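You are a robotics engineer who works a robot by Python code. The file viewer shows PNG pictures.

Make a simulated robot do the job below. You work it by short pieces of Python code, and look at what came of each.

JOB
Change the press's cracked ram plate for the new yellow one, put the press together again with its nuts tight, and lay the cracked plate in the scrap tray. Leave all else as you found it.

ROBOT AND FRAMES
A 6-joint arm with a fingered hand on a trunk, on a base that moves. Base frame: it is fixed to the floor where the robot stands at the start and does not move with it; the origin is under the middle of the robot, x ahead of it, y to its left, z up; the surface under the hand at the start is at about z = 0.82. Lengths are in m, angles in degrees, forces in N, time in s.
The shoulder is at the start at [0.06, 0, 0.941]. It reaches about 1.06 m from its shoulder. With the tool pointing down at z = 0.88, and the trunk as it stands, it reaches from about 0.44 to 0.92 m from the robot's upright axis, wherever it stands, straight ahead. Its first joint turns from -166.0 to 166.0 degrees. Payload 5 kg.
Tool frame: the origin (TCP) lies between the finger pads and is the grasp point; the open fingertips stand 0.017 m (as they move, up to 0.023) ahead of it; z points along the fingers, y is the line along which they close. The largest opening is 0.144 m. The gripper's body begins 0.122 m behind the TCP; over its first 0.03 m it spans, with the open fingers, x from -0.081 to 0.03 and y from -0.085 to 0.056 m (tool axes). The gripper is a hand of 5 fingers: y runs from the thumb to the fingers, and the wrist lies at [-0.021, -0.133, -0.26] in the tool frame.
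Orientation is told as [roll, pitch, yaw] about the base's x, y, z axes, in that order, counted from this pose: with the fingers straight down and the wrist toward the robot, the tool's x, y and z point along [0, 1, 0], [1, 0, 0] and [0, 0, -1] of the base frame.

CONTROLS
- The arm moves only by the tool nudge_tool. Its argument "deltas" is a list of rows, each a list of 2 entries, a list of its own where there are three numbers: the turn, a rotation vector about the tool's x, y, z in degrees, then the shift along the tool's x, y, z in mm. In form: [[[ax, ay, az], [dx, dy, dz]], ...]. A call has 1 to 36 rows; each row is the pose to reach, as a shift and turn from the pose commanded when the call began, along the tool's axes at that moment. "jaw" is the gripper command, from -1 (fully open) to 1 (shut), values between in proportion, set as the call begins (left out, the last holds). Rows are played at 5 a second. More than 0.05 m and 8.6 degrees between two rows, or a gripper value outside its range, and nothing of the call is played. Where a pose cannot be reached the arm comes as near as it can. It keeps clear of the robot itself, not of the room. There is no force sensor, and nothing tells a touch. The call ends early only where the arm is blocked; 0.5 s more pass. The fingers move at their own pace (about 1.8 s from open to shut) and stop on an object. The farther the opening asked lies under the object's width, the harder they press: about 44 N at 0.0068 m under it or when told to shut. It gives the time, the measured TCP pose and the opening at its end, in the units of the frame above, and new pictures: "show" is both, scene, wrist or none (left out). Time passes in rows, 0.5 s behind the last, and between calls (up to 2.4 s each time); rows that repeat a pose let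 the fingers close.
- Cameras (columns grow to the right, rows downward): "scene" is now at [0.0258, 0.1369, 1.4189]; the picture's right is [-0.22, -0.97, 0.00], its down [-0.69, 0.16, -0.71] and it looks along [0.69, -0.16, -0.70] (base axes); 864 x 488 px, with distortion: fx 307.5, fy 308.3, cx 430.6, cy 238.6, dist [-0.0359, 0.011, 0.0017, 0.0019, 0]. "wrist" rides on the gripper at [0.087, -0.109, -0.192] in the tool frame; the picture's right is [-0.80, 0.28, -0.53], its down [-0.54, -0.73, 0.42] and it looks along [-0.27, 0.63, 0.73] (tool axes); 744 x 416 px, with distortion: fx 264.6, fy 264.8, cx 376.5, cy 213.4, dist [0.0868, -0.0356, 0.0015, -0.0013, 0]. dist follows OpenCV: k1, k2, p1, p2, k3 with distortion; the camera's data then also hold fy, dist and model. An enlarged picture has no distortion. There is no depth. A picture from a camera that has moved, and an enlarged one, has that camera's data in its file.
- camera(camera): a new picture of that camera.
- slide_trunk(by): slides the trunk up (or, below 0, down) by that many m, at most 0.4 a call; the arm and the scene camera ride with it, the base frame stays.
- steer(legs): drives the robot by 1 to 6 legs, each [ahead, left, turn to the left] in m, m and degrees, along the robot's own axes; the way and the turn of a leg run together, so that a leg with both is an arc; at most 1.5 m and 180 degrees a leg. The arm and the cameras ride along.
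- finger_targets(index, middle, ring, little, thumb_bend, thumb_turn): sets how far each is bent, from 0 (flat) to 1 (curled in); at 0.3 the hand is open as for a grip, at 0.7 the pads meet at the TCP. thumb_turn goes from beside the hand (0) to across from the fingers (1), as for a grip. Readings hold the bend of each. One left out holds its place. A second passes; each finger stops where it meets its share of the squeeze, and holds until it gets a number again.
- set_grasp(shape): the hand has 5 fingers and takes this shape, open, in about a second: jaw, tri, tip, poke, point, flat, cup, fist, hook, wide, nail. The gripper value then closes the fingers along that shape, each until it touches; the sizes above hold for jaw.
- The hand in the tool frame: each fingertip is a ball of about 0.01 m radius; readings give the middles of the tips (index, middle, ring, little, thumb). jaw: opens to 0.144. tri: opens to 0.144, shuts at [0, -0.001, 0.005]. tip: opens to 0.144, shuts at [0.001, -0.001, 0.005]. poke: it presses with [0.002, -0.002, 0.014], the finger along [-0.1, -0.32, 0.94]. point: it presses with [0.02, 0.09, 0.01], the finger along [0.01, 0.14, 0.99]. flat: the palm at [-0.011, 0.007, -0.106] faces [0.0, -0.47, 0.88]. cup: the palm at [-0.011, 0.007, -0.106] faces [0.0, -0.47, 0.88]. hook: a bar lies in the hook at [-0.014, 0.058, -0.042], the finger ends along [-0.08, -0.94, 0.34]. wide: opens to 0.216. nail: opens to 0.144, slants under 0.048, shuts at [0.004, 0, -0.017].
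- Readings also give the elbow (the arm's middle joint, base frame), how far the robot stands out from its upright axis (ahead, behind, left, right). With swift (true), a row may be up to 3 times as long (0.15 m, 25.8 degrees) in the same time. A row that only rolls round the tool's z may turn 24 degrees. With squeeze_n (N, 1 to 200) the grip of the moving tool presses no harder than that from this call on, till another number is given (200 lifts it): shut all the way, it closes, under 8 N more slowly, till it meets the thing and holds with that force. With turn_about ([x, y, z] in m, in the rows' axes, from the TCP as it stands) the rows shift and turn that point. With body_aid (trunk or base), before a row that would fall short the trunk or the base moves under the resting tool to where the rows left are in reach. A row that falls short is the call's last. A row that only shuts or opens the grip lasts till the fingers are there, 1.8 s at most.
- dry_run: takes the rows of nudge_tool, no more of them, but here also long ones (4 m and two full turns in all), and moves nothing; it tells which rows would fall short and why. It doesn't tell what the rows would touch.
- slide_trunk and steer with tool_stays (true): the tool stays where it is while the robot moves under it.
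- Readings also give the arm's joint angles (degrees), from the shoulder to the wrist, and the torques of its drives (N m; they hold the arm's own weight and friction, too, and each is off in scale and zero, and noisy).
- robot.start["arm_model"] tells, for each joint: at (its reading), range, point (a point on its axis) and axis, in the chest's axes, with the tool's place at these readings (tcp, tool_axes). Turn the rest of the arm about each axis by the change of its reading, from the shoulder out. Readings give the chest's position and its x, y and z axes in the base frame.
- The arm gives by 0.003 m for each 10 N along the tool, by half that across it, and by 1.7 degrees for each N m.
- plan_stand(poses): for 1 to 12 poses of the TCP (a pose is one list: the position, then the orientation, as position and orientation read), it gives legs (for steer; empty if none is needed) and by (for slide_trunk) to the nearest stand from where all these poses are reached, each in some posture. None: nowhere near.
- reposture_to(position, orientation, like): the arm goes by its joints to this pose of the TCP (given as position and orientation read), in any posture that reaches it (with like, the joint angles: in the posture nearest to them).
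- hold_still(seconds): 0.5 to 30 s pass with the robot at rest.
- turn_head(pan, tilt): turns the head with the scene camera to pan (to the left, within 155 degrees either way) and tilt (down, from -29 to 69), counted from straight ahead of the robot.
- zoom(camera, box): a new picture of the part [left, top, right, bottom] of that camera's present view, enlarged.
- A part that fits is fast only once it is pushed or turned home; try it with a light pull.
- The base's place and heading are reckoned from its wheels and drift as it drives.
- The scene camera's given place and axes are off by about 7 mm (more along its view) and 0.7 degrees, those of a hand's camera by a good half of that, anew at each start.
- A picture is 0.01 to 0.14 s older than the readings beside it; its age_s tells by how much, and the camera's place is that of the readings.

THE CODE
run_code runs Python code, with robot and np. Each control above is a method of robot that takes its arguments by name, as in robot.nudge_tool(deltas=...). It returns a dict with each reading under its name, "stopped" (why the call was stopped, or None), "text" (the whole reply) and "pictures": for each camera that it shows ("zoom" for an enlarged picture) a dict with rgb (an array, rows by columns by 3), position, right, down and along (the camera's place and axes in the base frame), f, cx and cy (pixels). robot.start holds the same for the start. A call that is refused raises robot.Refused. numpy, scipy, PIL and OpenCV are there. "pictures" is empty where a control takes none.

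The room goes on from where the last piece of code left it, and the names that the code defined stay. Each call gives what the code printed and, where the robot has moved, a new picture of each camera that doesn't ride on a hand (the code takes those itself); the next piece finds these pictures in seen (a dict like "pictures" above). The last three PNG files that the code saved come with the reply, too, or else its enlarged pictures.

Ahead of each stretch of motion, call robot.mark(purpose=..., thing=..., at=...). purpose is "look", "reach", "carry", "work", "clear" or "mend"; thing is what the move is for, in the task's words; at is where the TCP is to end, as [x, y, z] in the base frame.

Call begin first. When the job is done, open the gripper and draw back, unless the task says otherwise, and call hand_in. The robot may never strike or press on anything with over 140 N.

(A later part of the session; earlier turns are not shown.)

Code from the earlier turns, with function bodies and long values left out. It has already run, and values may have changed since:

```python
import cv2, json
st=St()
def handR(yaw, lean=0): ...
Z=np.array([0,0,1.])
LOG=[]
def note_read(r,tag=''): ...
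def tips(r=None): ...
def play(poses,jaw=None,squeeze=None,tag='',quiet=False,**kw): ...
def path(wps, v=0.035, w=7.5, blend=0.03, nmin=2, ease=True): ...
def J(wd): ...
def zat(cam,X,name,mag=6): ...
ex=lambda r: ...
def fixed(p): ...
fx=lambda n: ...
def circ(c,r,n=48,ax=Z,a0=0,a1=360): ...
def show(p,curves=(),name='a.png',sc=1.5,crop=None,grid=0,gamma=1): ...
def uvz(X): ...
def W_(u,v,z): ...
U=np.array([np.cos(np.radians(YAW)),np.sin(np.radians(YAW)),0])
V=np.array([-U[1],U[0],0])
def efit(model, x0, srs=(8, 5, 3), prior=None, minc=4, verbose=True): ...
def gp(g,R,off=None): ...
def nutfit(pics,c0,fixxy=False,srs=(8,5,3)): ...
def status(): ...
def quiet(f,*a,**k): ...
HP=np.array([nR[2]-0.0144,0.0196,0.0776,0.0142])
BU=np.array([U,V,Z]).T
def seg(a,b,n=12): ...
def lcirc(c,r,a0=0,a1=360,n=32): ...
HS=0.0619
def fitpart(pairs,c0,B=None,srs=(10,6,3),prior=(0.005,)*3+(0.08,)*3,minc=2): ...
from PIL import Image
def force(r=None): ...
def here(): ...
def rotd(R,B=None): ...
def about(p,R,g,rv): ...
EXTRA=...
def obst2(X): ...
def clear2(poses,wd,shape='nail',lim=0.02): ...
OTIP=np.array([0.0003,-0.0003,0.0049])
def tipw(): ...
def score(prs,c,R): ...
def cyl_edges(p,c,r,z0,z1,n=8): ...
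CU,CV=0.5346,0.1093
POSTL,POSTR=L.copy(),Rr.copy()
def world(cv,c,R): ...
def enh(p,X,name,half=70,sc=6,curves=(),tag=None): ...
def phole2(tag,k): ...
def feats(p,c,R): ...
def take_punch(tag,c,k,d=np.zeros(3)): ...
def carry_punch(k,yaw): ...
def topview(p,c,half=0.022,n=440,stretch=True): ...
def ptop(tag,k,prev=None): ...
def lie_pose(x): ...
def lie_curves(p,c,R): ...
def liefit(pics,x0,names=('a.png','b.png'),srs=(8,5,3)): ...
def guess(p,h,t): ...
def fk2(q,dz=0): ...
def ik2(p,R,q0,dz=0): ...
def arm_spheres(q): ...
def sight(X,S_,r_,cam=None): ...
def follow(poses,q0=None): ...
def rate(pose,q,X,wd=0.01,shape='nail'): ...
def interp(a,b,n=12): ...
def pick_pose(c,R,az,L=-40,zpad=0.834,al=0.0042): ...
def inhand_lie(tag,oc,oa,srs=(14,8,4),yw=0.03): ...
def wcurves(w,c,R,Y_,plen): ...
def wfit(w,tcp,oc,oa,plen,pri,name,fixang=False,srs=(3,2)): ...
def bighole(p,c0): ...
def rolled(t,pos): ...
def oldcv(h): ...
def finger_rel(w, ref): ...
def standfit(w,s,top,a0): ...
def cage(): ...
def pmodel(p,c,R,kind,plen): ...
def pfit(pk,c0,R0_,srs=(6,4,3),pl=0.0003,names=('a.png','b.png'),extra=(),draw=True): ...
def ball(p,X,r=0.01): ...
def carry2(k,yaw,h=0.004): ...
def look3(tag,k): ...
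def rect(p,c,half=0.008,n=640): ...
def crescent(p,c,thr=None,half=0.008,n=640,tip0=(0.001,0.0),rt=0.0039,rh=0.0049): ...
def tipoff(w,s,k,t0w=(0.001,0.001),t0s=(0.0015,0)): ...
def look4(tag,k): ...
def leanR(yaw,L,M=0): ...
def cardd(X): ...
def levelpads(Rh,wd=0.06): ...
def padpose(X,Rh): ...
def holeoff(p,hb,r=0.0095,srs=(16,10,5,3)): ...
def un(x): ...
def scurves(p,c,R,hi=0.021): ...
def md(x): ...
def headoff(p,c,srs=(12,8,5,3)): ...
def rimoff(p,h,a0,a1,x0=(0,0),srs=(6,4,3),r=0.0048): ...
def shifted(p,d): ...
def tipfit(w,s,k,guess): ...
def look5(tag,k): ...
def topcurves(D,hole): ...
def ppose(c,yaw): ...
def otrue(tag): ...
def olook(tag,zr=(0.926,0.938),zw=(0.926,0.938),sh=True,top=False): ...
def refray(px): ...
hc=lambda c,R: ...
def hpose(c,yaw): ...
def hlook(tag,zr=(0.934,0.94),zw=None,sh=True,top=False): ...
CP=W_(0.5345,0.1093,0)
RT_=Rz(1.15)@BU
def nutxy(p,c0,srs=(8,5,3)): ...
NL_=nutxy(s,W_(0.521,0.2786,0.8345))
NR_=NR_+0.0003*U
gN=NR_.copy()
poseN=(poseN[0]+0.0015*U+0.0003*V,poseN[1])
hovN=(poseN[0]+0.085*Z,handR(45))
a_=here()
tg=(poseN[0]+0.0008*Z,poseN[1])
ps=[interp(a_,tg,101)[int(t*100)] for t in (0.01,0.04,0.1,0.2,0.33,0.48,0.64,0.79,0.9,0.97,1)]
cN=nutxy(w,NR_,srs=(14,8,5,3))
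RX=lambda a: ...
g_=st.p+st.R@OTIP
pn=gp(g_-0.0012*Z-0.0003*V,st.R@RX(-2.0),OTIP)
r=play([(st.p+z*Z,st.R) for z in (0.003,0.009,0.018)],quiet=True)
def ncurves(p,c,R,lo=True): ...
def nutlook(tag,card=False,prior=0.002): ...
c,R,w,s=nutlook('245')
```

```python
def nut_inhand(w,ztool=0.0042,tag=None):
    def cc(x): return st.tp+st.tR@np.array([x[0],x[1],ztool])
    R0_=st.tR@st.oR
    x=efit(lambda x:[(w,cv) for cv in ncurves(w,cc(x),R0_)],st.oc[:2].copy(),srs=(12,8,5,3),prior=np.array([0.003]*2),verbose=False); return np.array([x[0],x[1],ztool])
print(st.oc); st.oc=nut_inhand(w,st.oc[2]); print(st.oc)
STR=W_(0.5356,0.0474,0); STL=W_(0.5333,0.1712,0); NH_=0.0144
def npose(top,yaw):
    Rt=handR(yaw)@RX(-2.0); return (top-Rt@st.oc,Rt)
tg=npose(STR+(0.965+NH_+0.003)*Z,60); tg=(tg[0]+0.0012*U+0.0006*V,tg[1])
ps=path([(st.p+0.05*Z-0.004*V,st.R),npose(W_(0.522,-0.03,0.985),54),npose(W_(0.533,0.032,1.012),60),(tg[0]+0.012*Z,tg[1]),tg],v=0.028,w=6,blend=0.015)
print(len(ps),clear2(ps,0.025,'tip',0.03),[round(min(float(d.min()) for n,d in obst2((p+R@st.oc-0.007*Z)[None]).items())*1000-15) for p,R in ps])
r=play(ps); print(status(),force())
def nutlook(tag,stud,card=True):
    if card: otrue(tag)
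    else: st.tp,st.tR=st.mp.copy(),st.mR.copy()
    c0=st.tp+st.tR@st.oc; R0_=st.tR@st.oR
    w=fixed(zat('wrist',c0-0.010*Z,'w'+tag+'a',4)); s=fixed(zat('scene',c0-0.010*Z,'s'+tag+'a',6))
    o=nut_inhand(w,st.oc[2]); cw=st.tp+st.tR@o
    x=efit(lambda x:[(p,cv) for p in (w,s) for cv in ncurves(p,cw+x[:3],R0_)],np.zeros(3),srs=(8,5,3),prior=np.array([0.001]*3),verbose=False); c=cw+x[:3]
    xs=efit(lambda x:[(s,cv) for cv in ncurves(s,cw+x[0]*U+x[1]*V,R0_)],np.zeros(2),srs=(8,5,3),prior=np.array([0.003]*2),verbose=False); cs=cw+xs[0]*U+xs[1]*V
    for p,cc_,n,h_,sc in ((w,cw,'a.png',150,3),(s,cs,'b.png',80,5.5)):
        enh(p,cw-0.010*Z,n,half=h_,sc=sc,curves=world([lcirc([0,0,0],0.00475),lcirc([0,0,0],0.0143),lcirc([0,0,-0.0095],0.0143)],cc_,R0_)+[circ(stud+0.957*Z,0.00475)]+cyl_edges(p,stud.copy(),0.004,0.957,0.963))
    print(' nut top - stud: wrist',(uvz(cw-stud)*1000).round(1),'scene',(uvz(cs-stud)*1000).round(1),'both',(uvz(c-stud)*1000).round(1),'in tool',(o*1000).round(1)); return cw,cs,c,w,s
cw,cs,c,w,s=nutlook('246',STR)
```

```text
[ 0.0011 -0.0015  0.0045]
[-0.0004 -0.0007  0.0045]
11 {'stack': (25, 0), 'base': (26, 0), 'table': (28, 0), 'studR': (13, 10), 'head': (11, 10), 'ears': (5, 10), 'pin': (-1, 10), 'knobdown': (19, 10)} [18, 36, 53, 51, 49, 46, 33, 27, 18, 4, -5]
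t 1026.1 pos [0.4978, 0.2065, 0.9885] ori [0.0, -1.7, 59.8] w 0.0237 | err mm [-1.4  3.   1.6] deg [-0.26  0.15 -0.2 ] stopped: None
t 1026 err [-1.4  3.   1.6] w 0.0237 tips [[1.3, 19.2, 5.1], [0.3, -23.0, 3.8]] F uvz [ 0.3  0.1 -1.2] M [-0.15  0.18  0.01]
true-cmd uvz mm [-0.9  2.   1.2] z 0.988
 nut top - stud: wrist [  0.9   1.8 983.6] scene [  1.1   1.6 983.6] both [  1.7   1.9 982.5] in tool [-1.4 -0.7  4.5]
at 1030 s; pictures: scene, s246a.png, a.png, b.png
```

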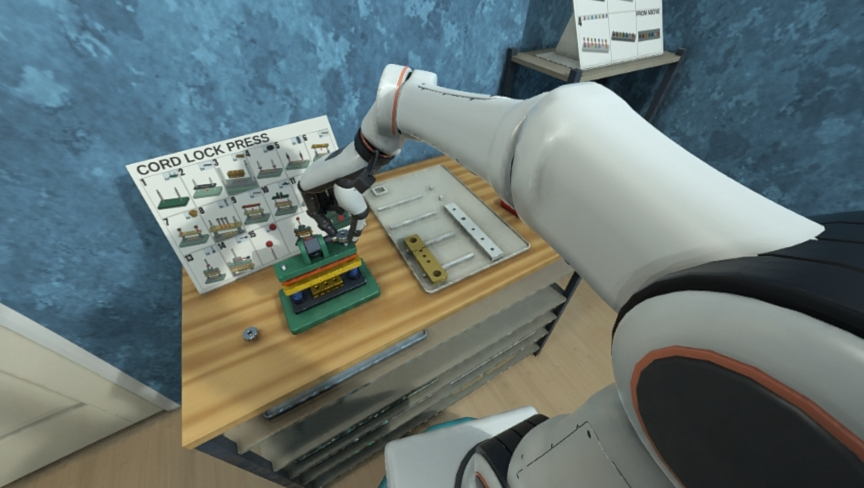

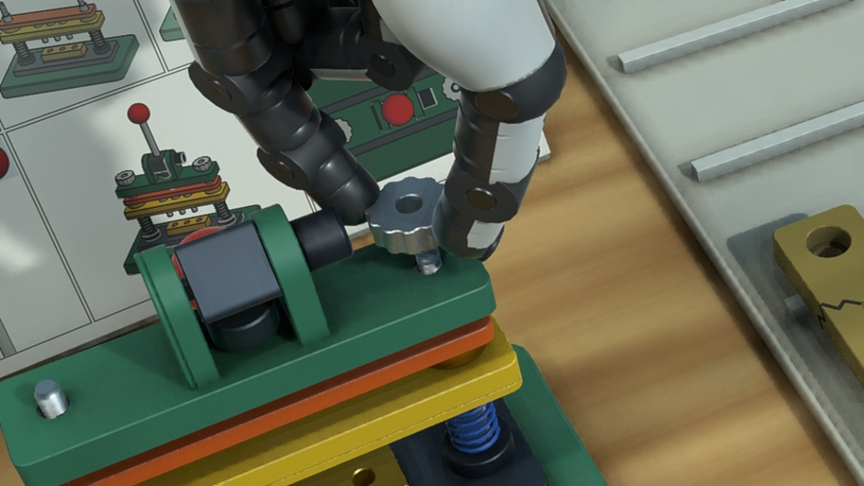

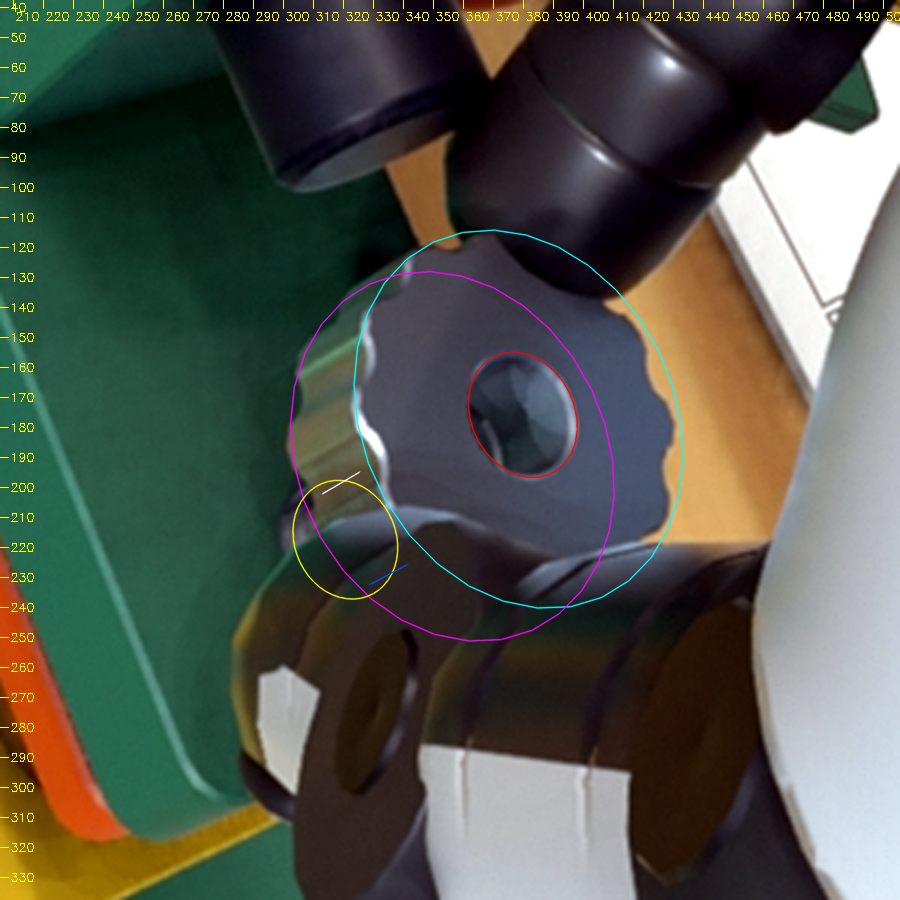

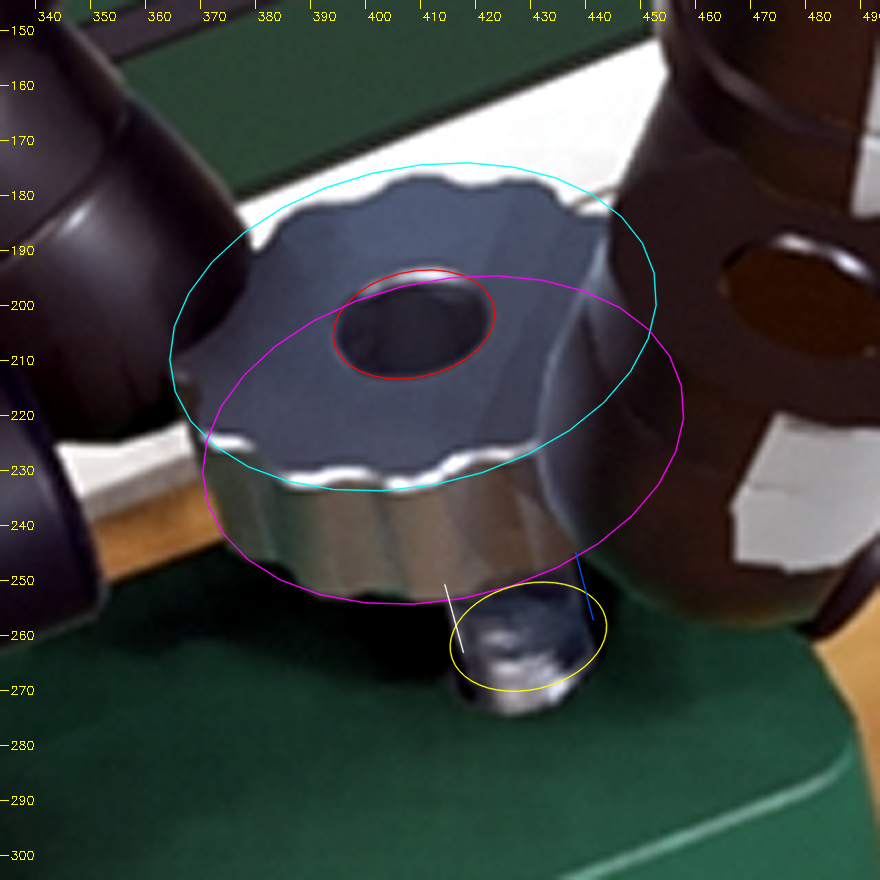

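```python
st.oc=st.tR.T@(cw-st.tp)
pn=about(st.p,st.R,st.p+st.R@st.oc,np.array([0,0,-4.0])); p0=pn[0]-0.0008*U-0.0013*V
r=play([(p0-z*Z,pn[1]) for z in (0.0012,0.003,0.0045,0.006)]); print(status(),force())
cw,cs,c,w,s=nutlook('247',STR)
```

```text
t 1033.8 pos [0.4975, 0.2032, 0.9867] ori [-0.1, -2.1, 55.8] w 0.0171 | err mm [-1.4  1.1  5.8] deg [ 0.03 -0.14 -0.2 ] stopped: None
t 1034 err [-1.4  1.1  5.8] w 0.0171 tips [[0.9, 15.3, 5.2], [0.5, -18.1, 3.1]] F uvz [ 0.5  1.5 12.9] M [0.   0.15 0.03]
true-cmd uvz mm [-0.7  1.5  3.3] z 0.9842
 nut top - stud: wrist [ -0.6   0.  979.7] scene [  0.6   0.2 979.7] both [ -0.8   0.  980.1] in tool [-0.8 -1.5  4.5]
at 1038 s; pictures: scene, s247a.png, a.png, b.png
```

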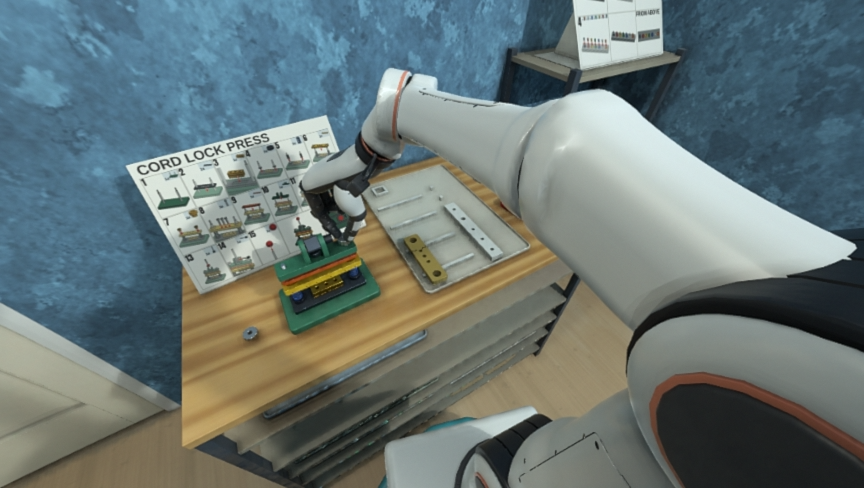

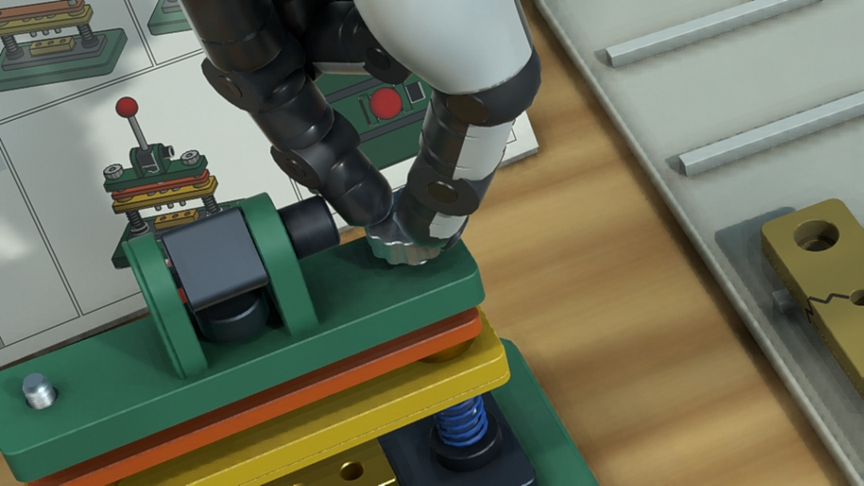

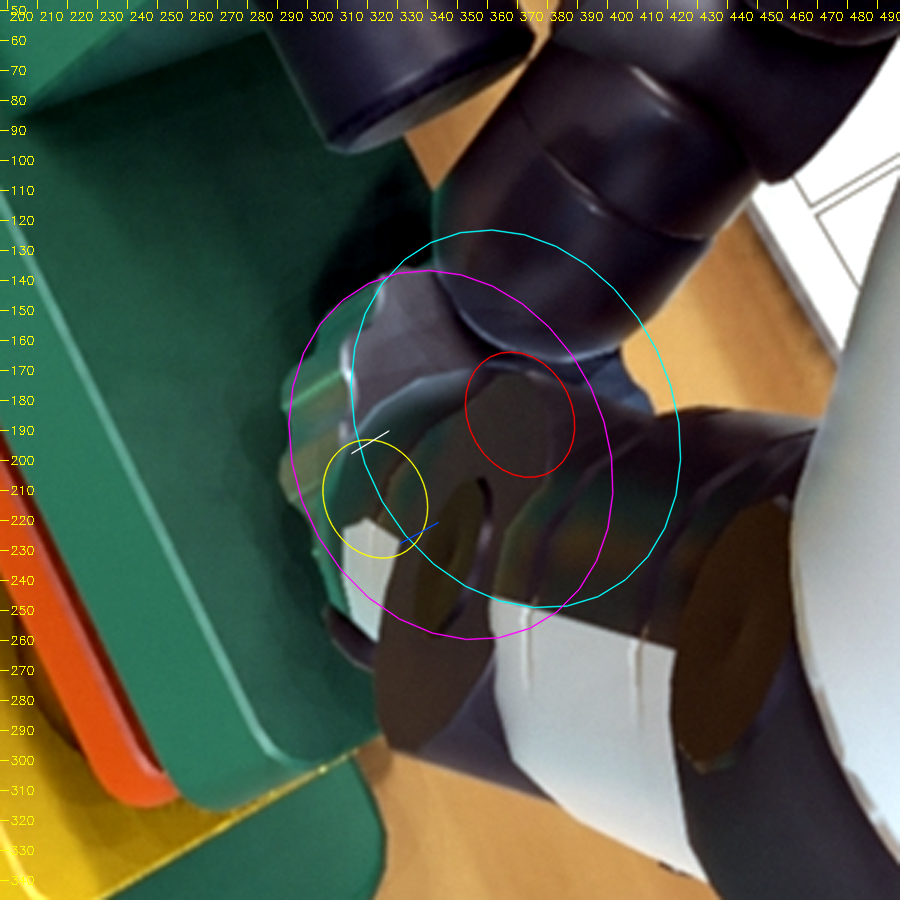

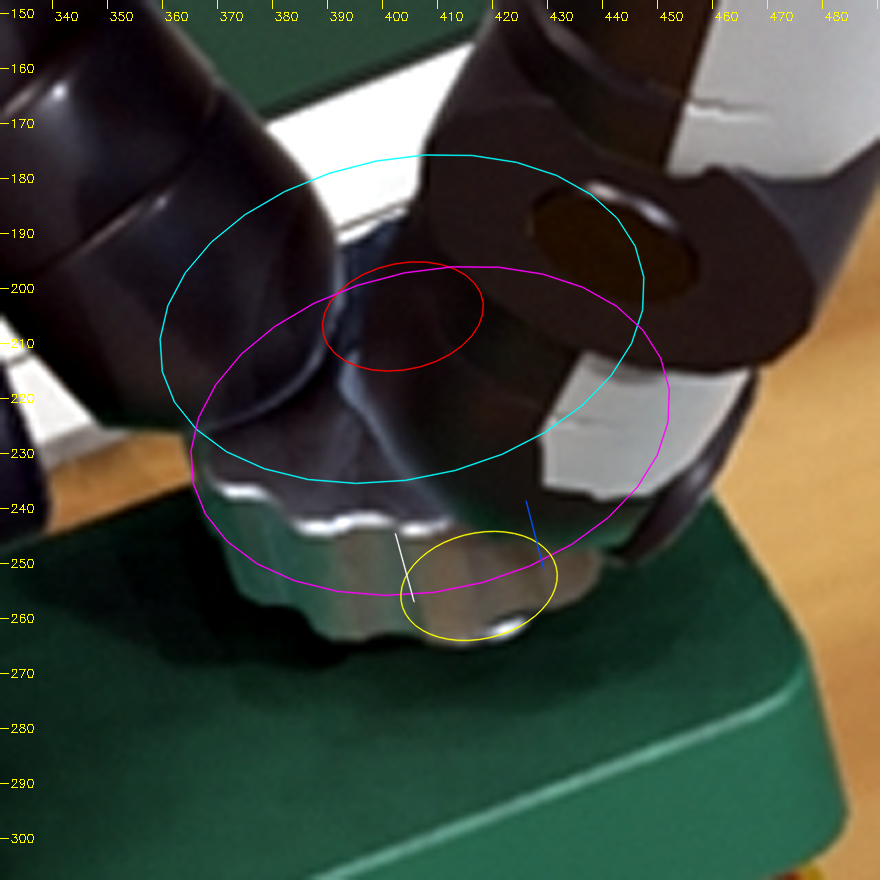

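```python
robot.mark(purpose='work',thing='right nut',at=[float(x) for x in STR+0.976*Z])
r=play([(st.p+0.003*Z,st.R)]*3,jaw=J(0.040)); print(status(),force())
def nutz(tag,stud,z0,card=True,draw=True):
    if card: otrue(tag)
    else: st.tp,st.tR=st.mp.copy(),st.mR.copy()
    c0=stud+z0*Z
    w=fixed(zat('wrist',c0-0.005*Z,'w'+tag+'a',4.5)); s=fixed(zat('scene',c0-0.005*Z,'s'+tag+'a',6)); out=[]
    for p,n,h_,sc in ((w,'a.png',130,3.5),(s,'b.png',75,6)):
        cc=quiet(nutfit,[p],c0,True); cc=np.r_[c0[:2],cc[2]]; out.append(cc[2])
        if draw: enh(p,c0-0.005*Z,n,half=h_,sc=sc,curves=[circ(cc,0.00475),circ(cc,0.0143),circ(cc-0.0095*Z,0.0143)])
    print(' nut top z: wrist %.4f scene %.4f'%tuple(out)); return out
nutz('248',STR,0.9755)
```

```text
t 1039.3 pos [0.4972, 0.2031, 0.9851] ori [0.0, -1.8, 55.9] w 0.0435 | err mm [-1.7  1.   1.2] deg [-0.17  0.11 -0.1 ] stopped: None
t 1039 err [-1.7  1.   1.2] w 0.0435 tips [[-0.4, 31.6, 6.3], [-0.5, -32.8, 3.7]] F uvz [ 0.2  0.2 -1.2] M [-0.   -0.03 -0.08]
true-cmd uvz mm [-2.5  1.   0. ] z 0.9839
 nut top z: wrist 0.9765 scene 0.9754
at 1039 s; pictures: scene, s248a.png, a.png, b.png
```

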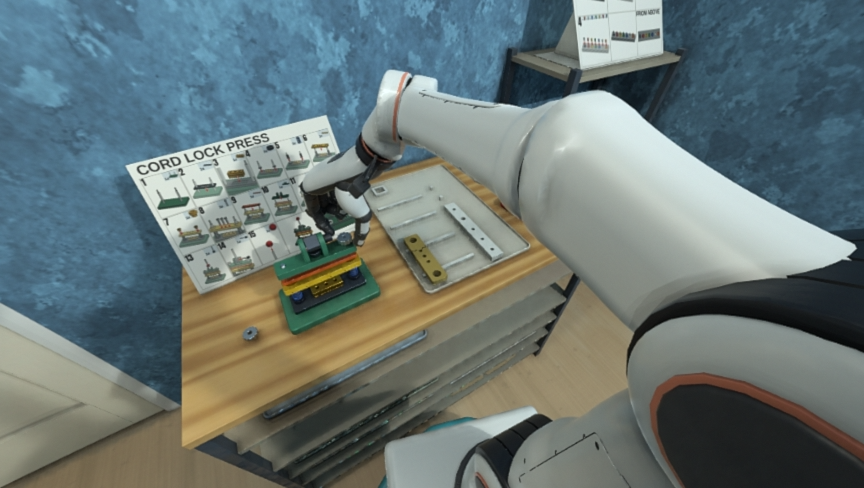

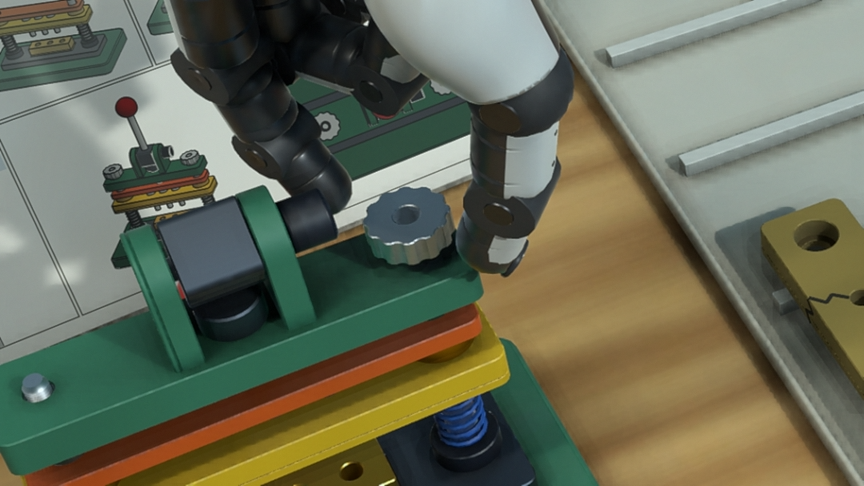

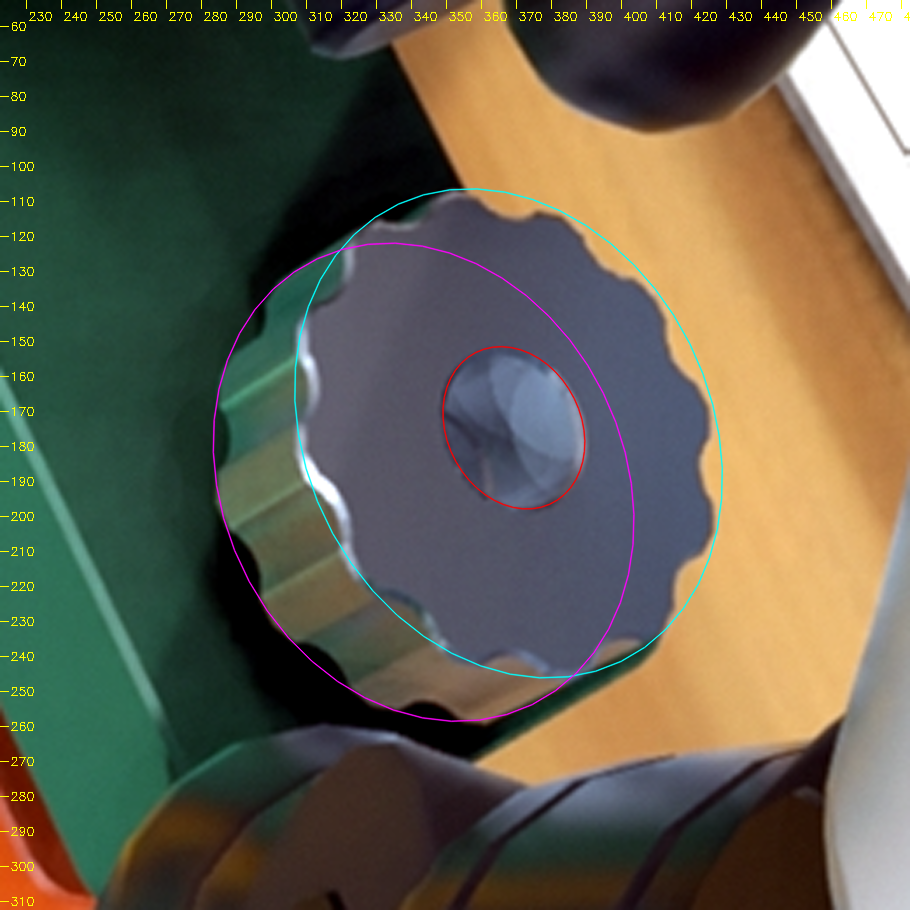

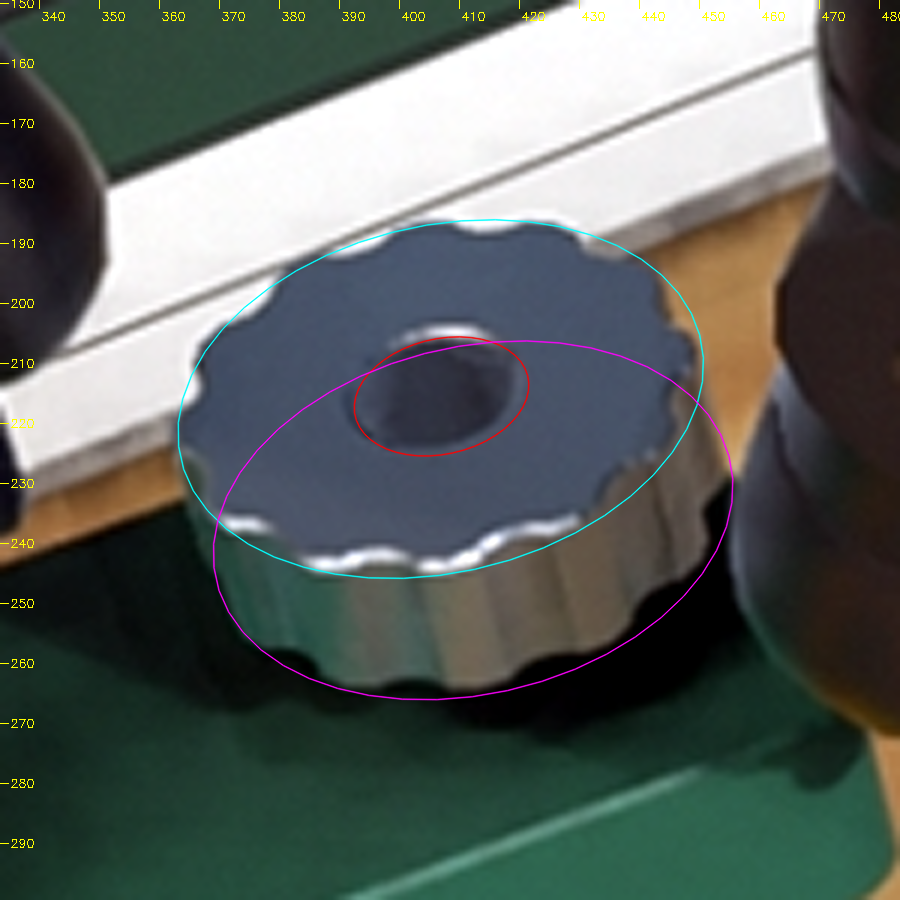

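```python
def npz(stud,z,yaw,corr): return gp(stud+z*Z+corr,handR(yaw),np.array([0,0,0.005]))
def roll(y0,y1,p,n):
    w=np.ones(n); w[0]=w[-1]=0.6; s_=np.cumsum(w)/w.sum(); return [(p,handR(y0+(y1-y0)*t)) for t in s_]
def turn_cw(p,y0,y1,sq=15,n=6):
    play([(p,handR(y0))]+roll(y0,y1,p,n),jaw=1,squeeze=sq,quiet=True)
    print('  turn: t %.0f'%st.r['clock'],'err',(uvz(st.mp-st.p)*1000).round(1),'yaw',st.r['orientation'][2],'w',st.r['width'],'tips',(tips()[[0,4]]*1000).round(1).tolist(),force())
def back_ccw(p,y1,y0,opn=0.039,n=5):
    play([here(),(p,handR(y1+4))]+roll(y1+4,y0,p,n),jaw=J(opn),quiet=True)
    print('  back: t %.0f'%st.r['clock'],'err',(uvz(st.mp-st.p)*1000).round(1),'w',st.r['width'],force())
CORR_R=0.0013*U-0.0004*V; Y0,Y1=57,-29
p=npz(STR,0.9718,Y0,CORR_R)[0]
r=play([(st.p+(p-st.p)*t,handR(Y0)) for t in (0.4,0.8,1)],jaw=J(0.039)); print(status(),force())
# first stroke: slow, with a light press
pp=[(p,handR(Y0))]+[(p-0.0008*min(1,3*t)*Z,handR(Y0+(Y1-Y0)*t)) for t in np.linspace(0,1,12)[1:]]
r=play(pp,jaw=1,squeeze=15); print(status(),force())
for i in range(2):
    p=p-0.0003*Z
    back_ccw(p,Y1,Y0)
    if st.bad: break
    if i==0: nutz('249',STR,0.9755)
    turn_cw(p,Y0,Y1)
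    if st.bad: break
p=p-0.0003*Z; back_ccw(p,Y1,Y0); nutz('250',STR,0.975)
```

```text
t 1040.1 pos [0.498, 0.2009, 0.9764] ori [0.0, 0.0, 56.9] w 0.0395 | err mm [-1.7 -1.  -0.4] deg [ 0.   0.  -0.1] stopped: None
t 1040 err [-1.7 -1.  -0.4] w 0.0395 tips [[0.2, 29.0, 6.1], [0.1, -31.2, 3.5]] F uvz [-0.6 -0.2 -0.6] M [-0.05  0.08 -0.03]
t 1043.7 pos [0.499, 0.2013, 0.9768] ori [0.3, -0.2, -29.2] w 0.024 | err mm [-0.7 -0.6  0.8] deg [ 0.16 -0.32 -0.2 ] stopped: None
t 1044 err [-0.7 -0.6  0.8] w 0.0240 tips [[1.3, 18.0, 4.6], [0.2, -19.0, 2.8]] F uvz [ 2.3 -2.1 -0.5] M [-0.02 -0.12  0.08]
  back: t 1047 err [-1.5  0.4 -1.6] w 0.0403 F uvz [ 0.3  0.7 -1.5] M [-0.07 -0.15 -0.05]
true-cmd uvz mm [-1.5  0.5 -0.3] z 0.9762
 nut top z: wrist 0.9764 scene 0.9751
  turn: t 1050 err [-1.1  0.4 -1.3] yaw -29.5 w 0.0219 tips [[1.2, 18.7, 4.8], [-0.2, -19.1, 3.5]] F uvz [ 2.5  1.4 -0.1] M [ 0.09 -0.07  0.11]
  back: t 1054 err [-1.4  0.9 -2.1] w 0.0399 F uvz [-0.2  0.1 -1.4] M [ 0.09 -0.    0.15]
  turn: t 1057 err [ 0.6  1.8 -0.2] yaw -29.4 w 0.0229 tips [[2.1, 19.5, 4.2], [0.0, -20.0, 3.8]] F uvz [-2.8  1.2 -0.5] M [-0.14 -0.12 -0.02]
  back: t 1060 err [-0.8  1.1 -0.7] w 0.0404 F uvz [ 0.1  0.3 -1.7] M [-0.01 -0.16 -0.02]
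true-cmd uvz mm [-1.6  1.  -1.4] z 0.9745
 nut top z: wrist 0.9757 scene 0.9745
at 1060 s; pictures: scene, s250a.png, a.png, b.png
```

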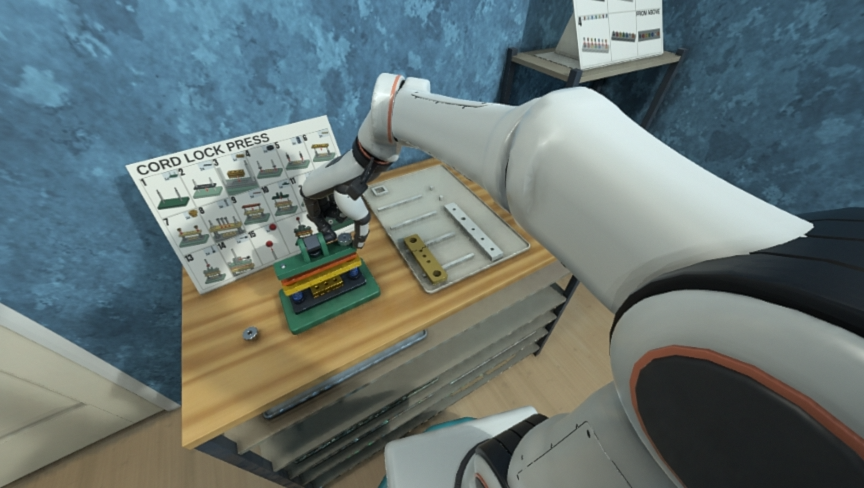

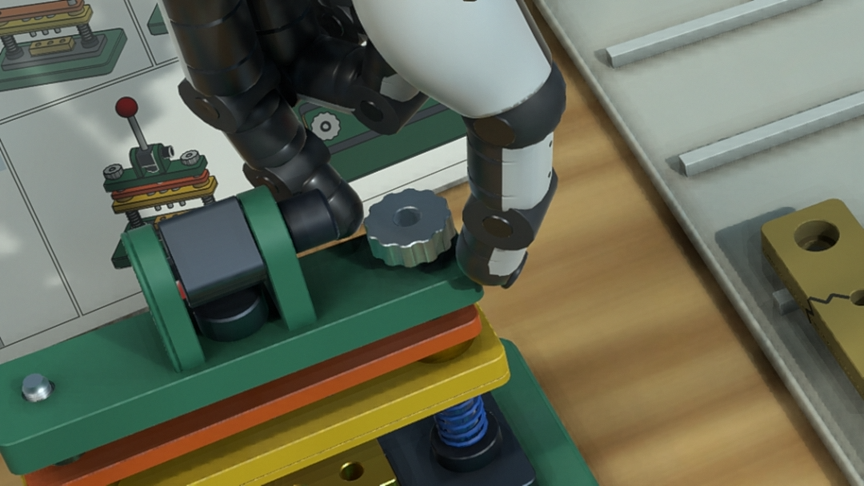

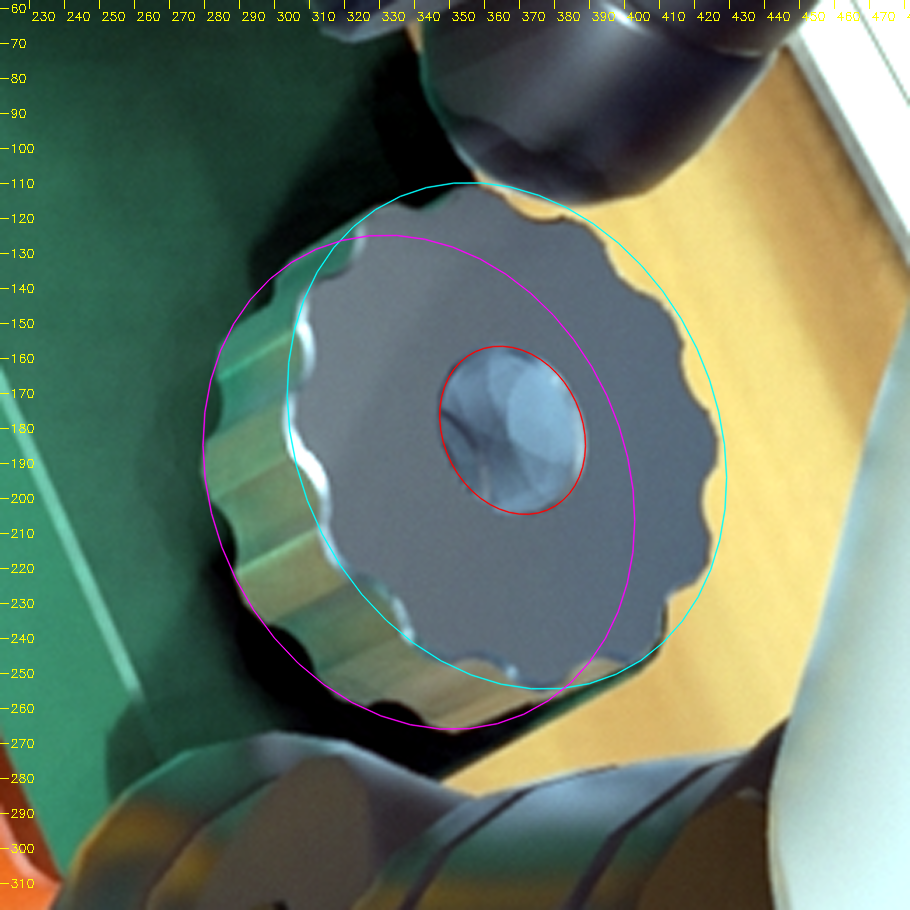

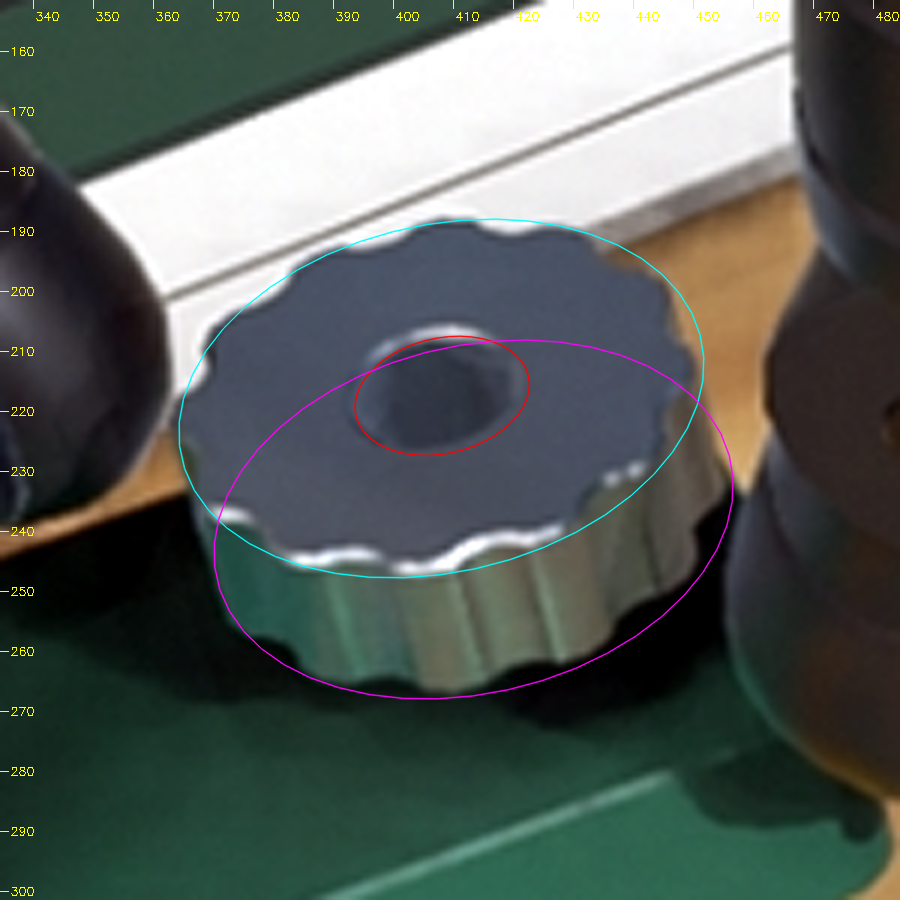

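```python
def nutzs(stud,z0):
    s=fixed(zat('scene',stud+z0*Z,'sN',6)); return quiet(nutfit,[s],stud+z0*Z,True)[2],s
def headfit(tag,s=None):
    c0=CP+0.958*Z; s=s or fixed(zat('scene',c0-0.012*Z,'s'+tag+'h',6)); hu_,hv_,th_=HP[1:]
    cvs=[seg([-hu_,-0.04,0],[-hu_,0.07,0],24),seg([-hu_,-0.04,-th_],[-hu_,0.07,-th_],24),seg([hu_,0.045,0],[hu_,0.07,0]),seg([-0.013,hv_,0],[0.013,hv_,0]),seg([-0.013,hv_,-th_],[0.013,hv_,-th_])]
    best=None
    for du in (0,2,4):
        for dv in (0,5):
            c,R=quiet(fitpart,[(s,cvs)],c0,RT_@ex(np.radians([du,dv,0])),prior=(0.0006,0.0006,0.003,0.05,0.06,0.004),srs=(8,5,3)); sc=score([(s,cvs)],c,R)
            if best is None or sc>best[0]: best=(sc,c,R)
    _,c,R=best; print(' head',(uvz(c)*1000).round(1),rotd(R),'z at studs L %.4f R %.4f'%((c+HS*R[:,1])[2],(c-HS*R[:,1])[2])); show(s,hc(c,R),'c.png',sc=1.3,gamma=0.7); return c,R
headfit('250')
zN=0.9745
for i in range(7):
    turn_cw(p,Y0,Y1)
    if st.bad: break
    p=npz(STR,zN-0.0003-0.0030,Y0,CORR_R)[0]
    back_ccw(p,Y1,Y0)
    if st.bad: break
    z1,s=nutzs(STR,zN-0.0003); print('stroke',i,'nut z %.4f'%z1)
    stop=z1>zN-0.00012; zN=z1
    if stop: break
headfit('251')
```

```text
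head [538.7 110.4 955.1] [4.07 5.65 4.71] z at studs L 0.9597 R 0.9505
  turn: t 1063 err [0.1 0.9 0.6] yaw -29.4 w 0.0227 tips [[1.2, 17.3, 4.7], [0.3, -18.3, 2.9]] F uvz [5.2 2.1 0.9] M [ 0.13 -0.09  0.15]
  back: t 1066 err [-2.7  0.4  0.1] w 0.037 F uvz [-1.  -0.7 -0.9] M [ 0.12 -0.12 -0.03]
stroke 0 nut z 0.9744
  turn: t 1069 err [0.4 0.8 0.5] yaw -28.9 w 0.0179 tips [[1.0, 17.8, 5.9], [0.9, -20.1, 3.1]] F uvz [ 6.7 -2.1 -1.1] M [-0.15 -0.12  0.13]
  back: t 1072 err [-3.   1.1  0.2] w 0.0405 F uvz [-0.   0.5 -1.5] M [-0.18 -0.14 -0.06]
stroke 1 nut z 0.9745
 head [538.6 110.2 955.2] [4.06 5.68 4.75] z at studs L 0.9599 R 0.9506
at 1072 s; pictures: scene, sN.png, s251h.png, c.png
```

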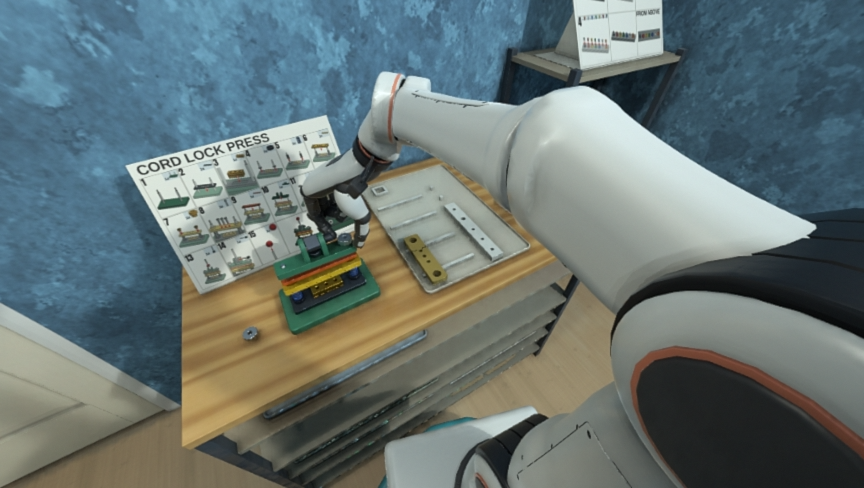

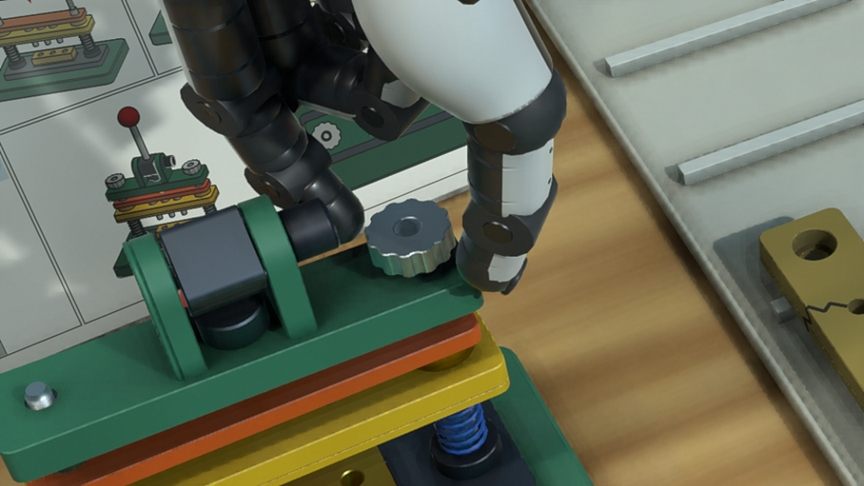

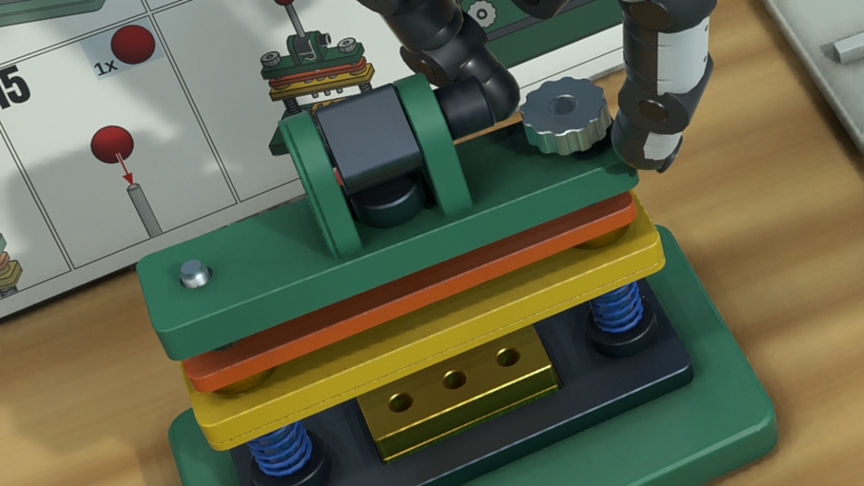

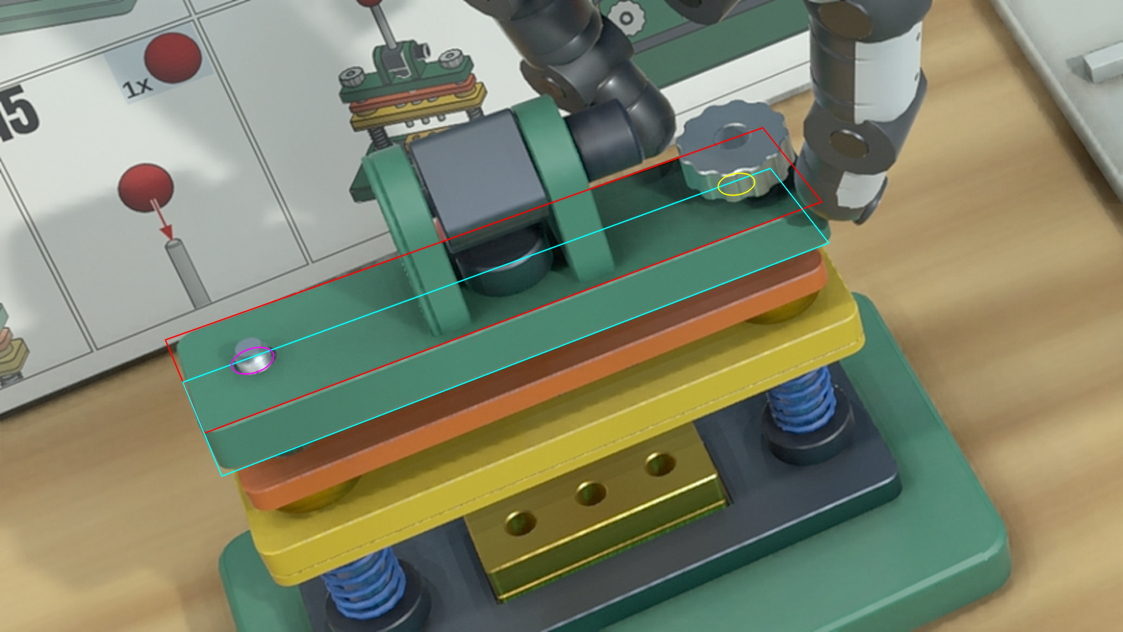

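```python
def studoff(s):
    c0=STL+0.965*Z; d=c0-s['position']; d/=np.linalg.norm(d); e1=np.cross(d,Z); e1/=np.linalg.norm(e1); e2=np.cross(e1,d)
    x=efit(lambda x:[(s,circ(c0+x[0]*e1+x[1]*e2,0.0029))],np.zeros(2),srs=(4,3,2),prior=np.array([0.002]*2),minc=3,verbose=False); return x[0]*e1+x[1]*e2
for n in ('s248a','s249a','s250a','sN','s251h'):
    s=fx(n); d=studoff(s); z=quiet(nutfit,[s],STR+0.9748*Z,True)[2]; z2=quiet(nutfit,[shifted(s,d)],STR+0.9748*Z,True)[2]
    print(n,np.round(s['position'],4),'stud off',(uvz(d)*1000).round(2),'z %.4f rel %.4f'%(z,z2))
ims=[]
for n in ('s248a','s249a','s250a','sN'):
    s=fx(n); s=shifted(s,studoff(s)); ims.append(rect(s,STR+0.9748*Z,0.02,360))
Image.fromarray(np.hstack(ims)).save('a.png')
```

```text
s248a [0.0362 0.1357 1.3995] stud off [ 0.13 -0.06  0.13] z 0.9754 rel 0.9751
s249a [0.0362 0.1358 1.3995] stud off [ 0.09 -0.    0.1 ] z 0.9750 rel 0.9749
s250a [0.0363 0.1359 1.3995] stud off [0.09 0.07 0.11] z 0.9745 rel 0.9743
sN [0.0362 0.1358 1.3995] stud off [ 0.04 -0.04  0.03] z 0.9745 rel 0.9745
s251h [0.0362 0.1358 1.3995] stud off [0.04 0.03 0.04] z 0.9747 rel 0.9746
at 1072 s; pictures: a.png
```

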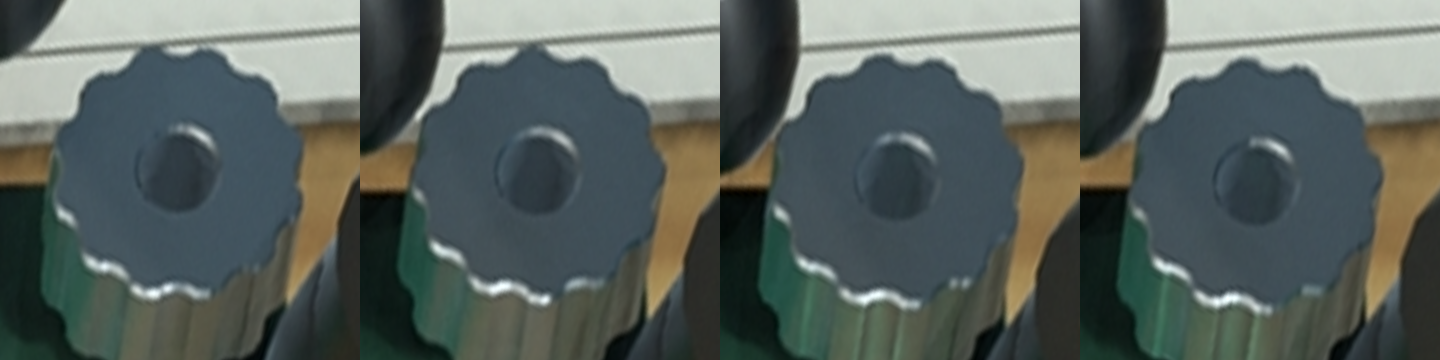

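```python
def nimg(s,stud,ref=True):
    if ref: s=shifted(s,studoff(s))
    return cv2.cvtColor(rect(s,stud+0.973*Z,0.02,400),cv2.COLOR_RGB2GRAY).astype(np.float32),s
def mktemp(s,stud,z0,ref=True):
    im,s=nimg(s,stud,ref); ray=uvz(stud+0.973*Z-s['position']); ray=ray[:2]/-ray[2]; o=ray*(z0-0.973)
    cy,cx=int(round(200-o[0]*1e4)),int(round(200-o[1]*1e4)); return dict(t=im[cy-62:cy+62,cx-62:cx+62].copy(),c=(cy,cx),z0=z0,ray=ray)
def nmatch(s,stud,T,ref=True):
    im,s=nimg(s,stud,ref); m=cv2.matchTemplate(im[70:330,70:330],T['t'],cv2.TM_CCOEFF_NORMED); _,v,_,(x,y)=cv2.minMaxLoc(m)
    dy=y+70+62-T['c'][0]; dx=x+70+62-T['c'][1]; d=np.array([-dy,-dx])*1e-4; r=T['ray']; dz=d@r/(r@r)
    return T['z0']+dz,(d-dz*r),v
TR=mktemp(fx('s248a'),STR,0.9754)
for n in ('s248a','s249a','s250a','sN','s251h'): print(n,nmatch(fx(n),STR,TR))
```

```text
s248a (np.float64(0.9754), array([0., 0.]), 0.9999994039535522)
s249a (np.float64(0.9751153021295775), array([0.    , 0.0001]), 0.968190610408783)
s250a (np.float64(0.9745599550527542), array([0.    , 0.0001]), 0.9538143277168274)
sN (np.float64(0.9740948243780645), array([0.    , 0.0001]), 0.9749528169631958)
s251h (np.float64(0.9740186566399527), array([-0., -0.]), 0.9748298525810242)
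at 1072 s; pictures: none, as the robot has not moved
```

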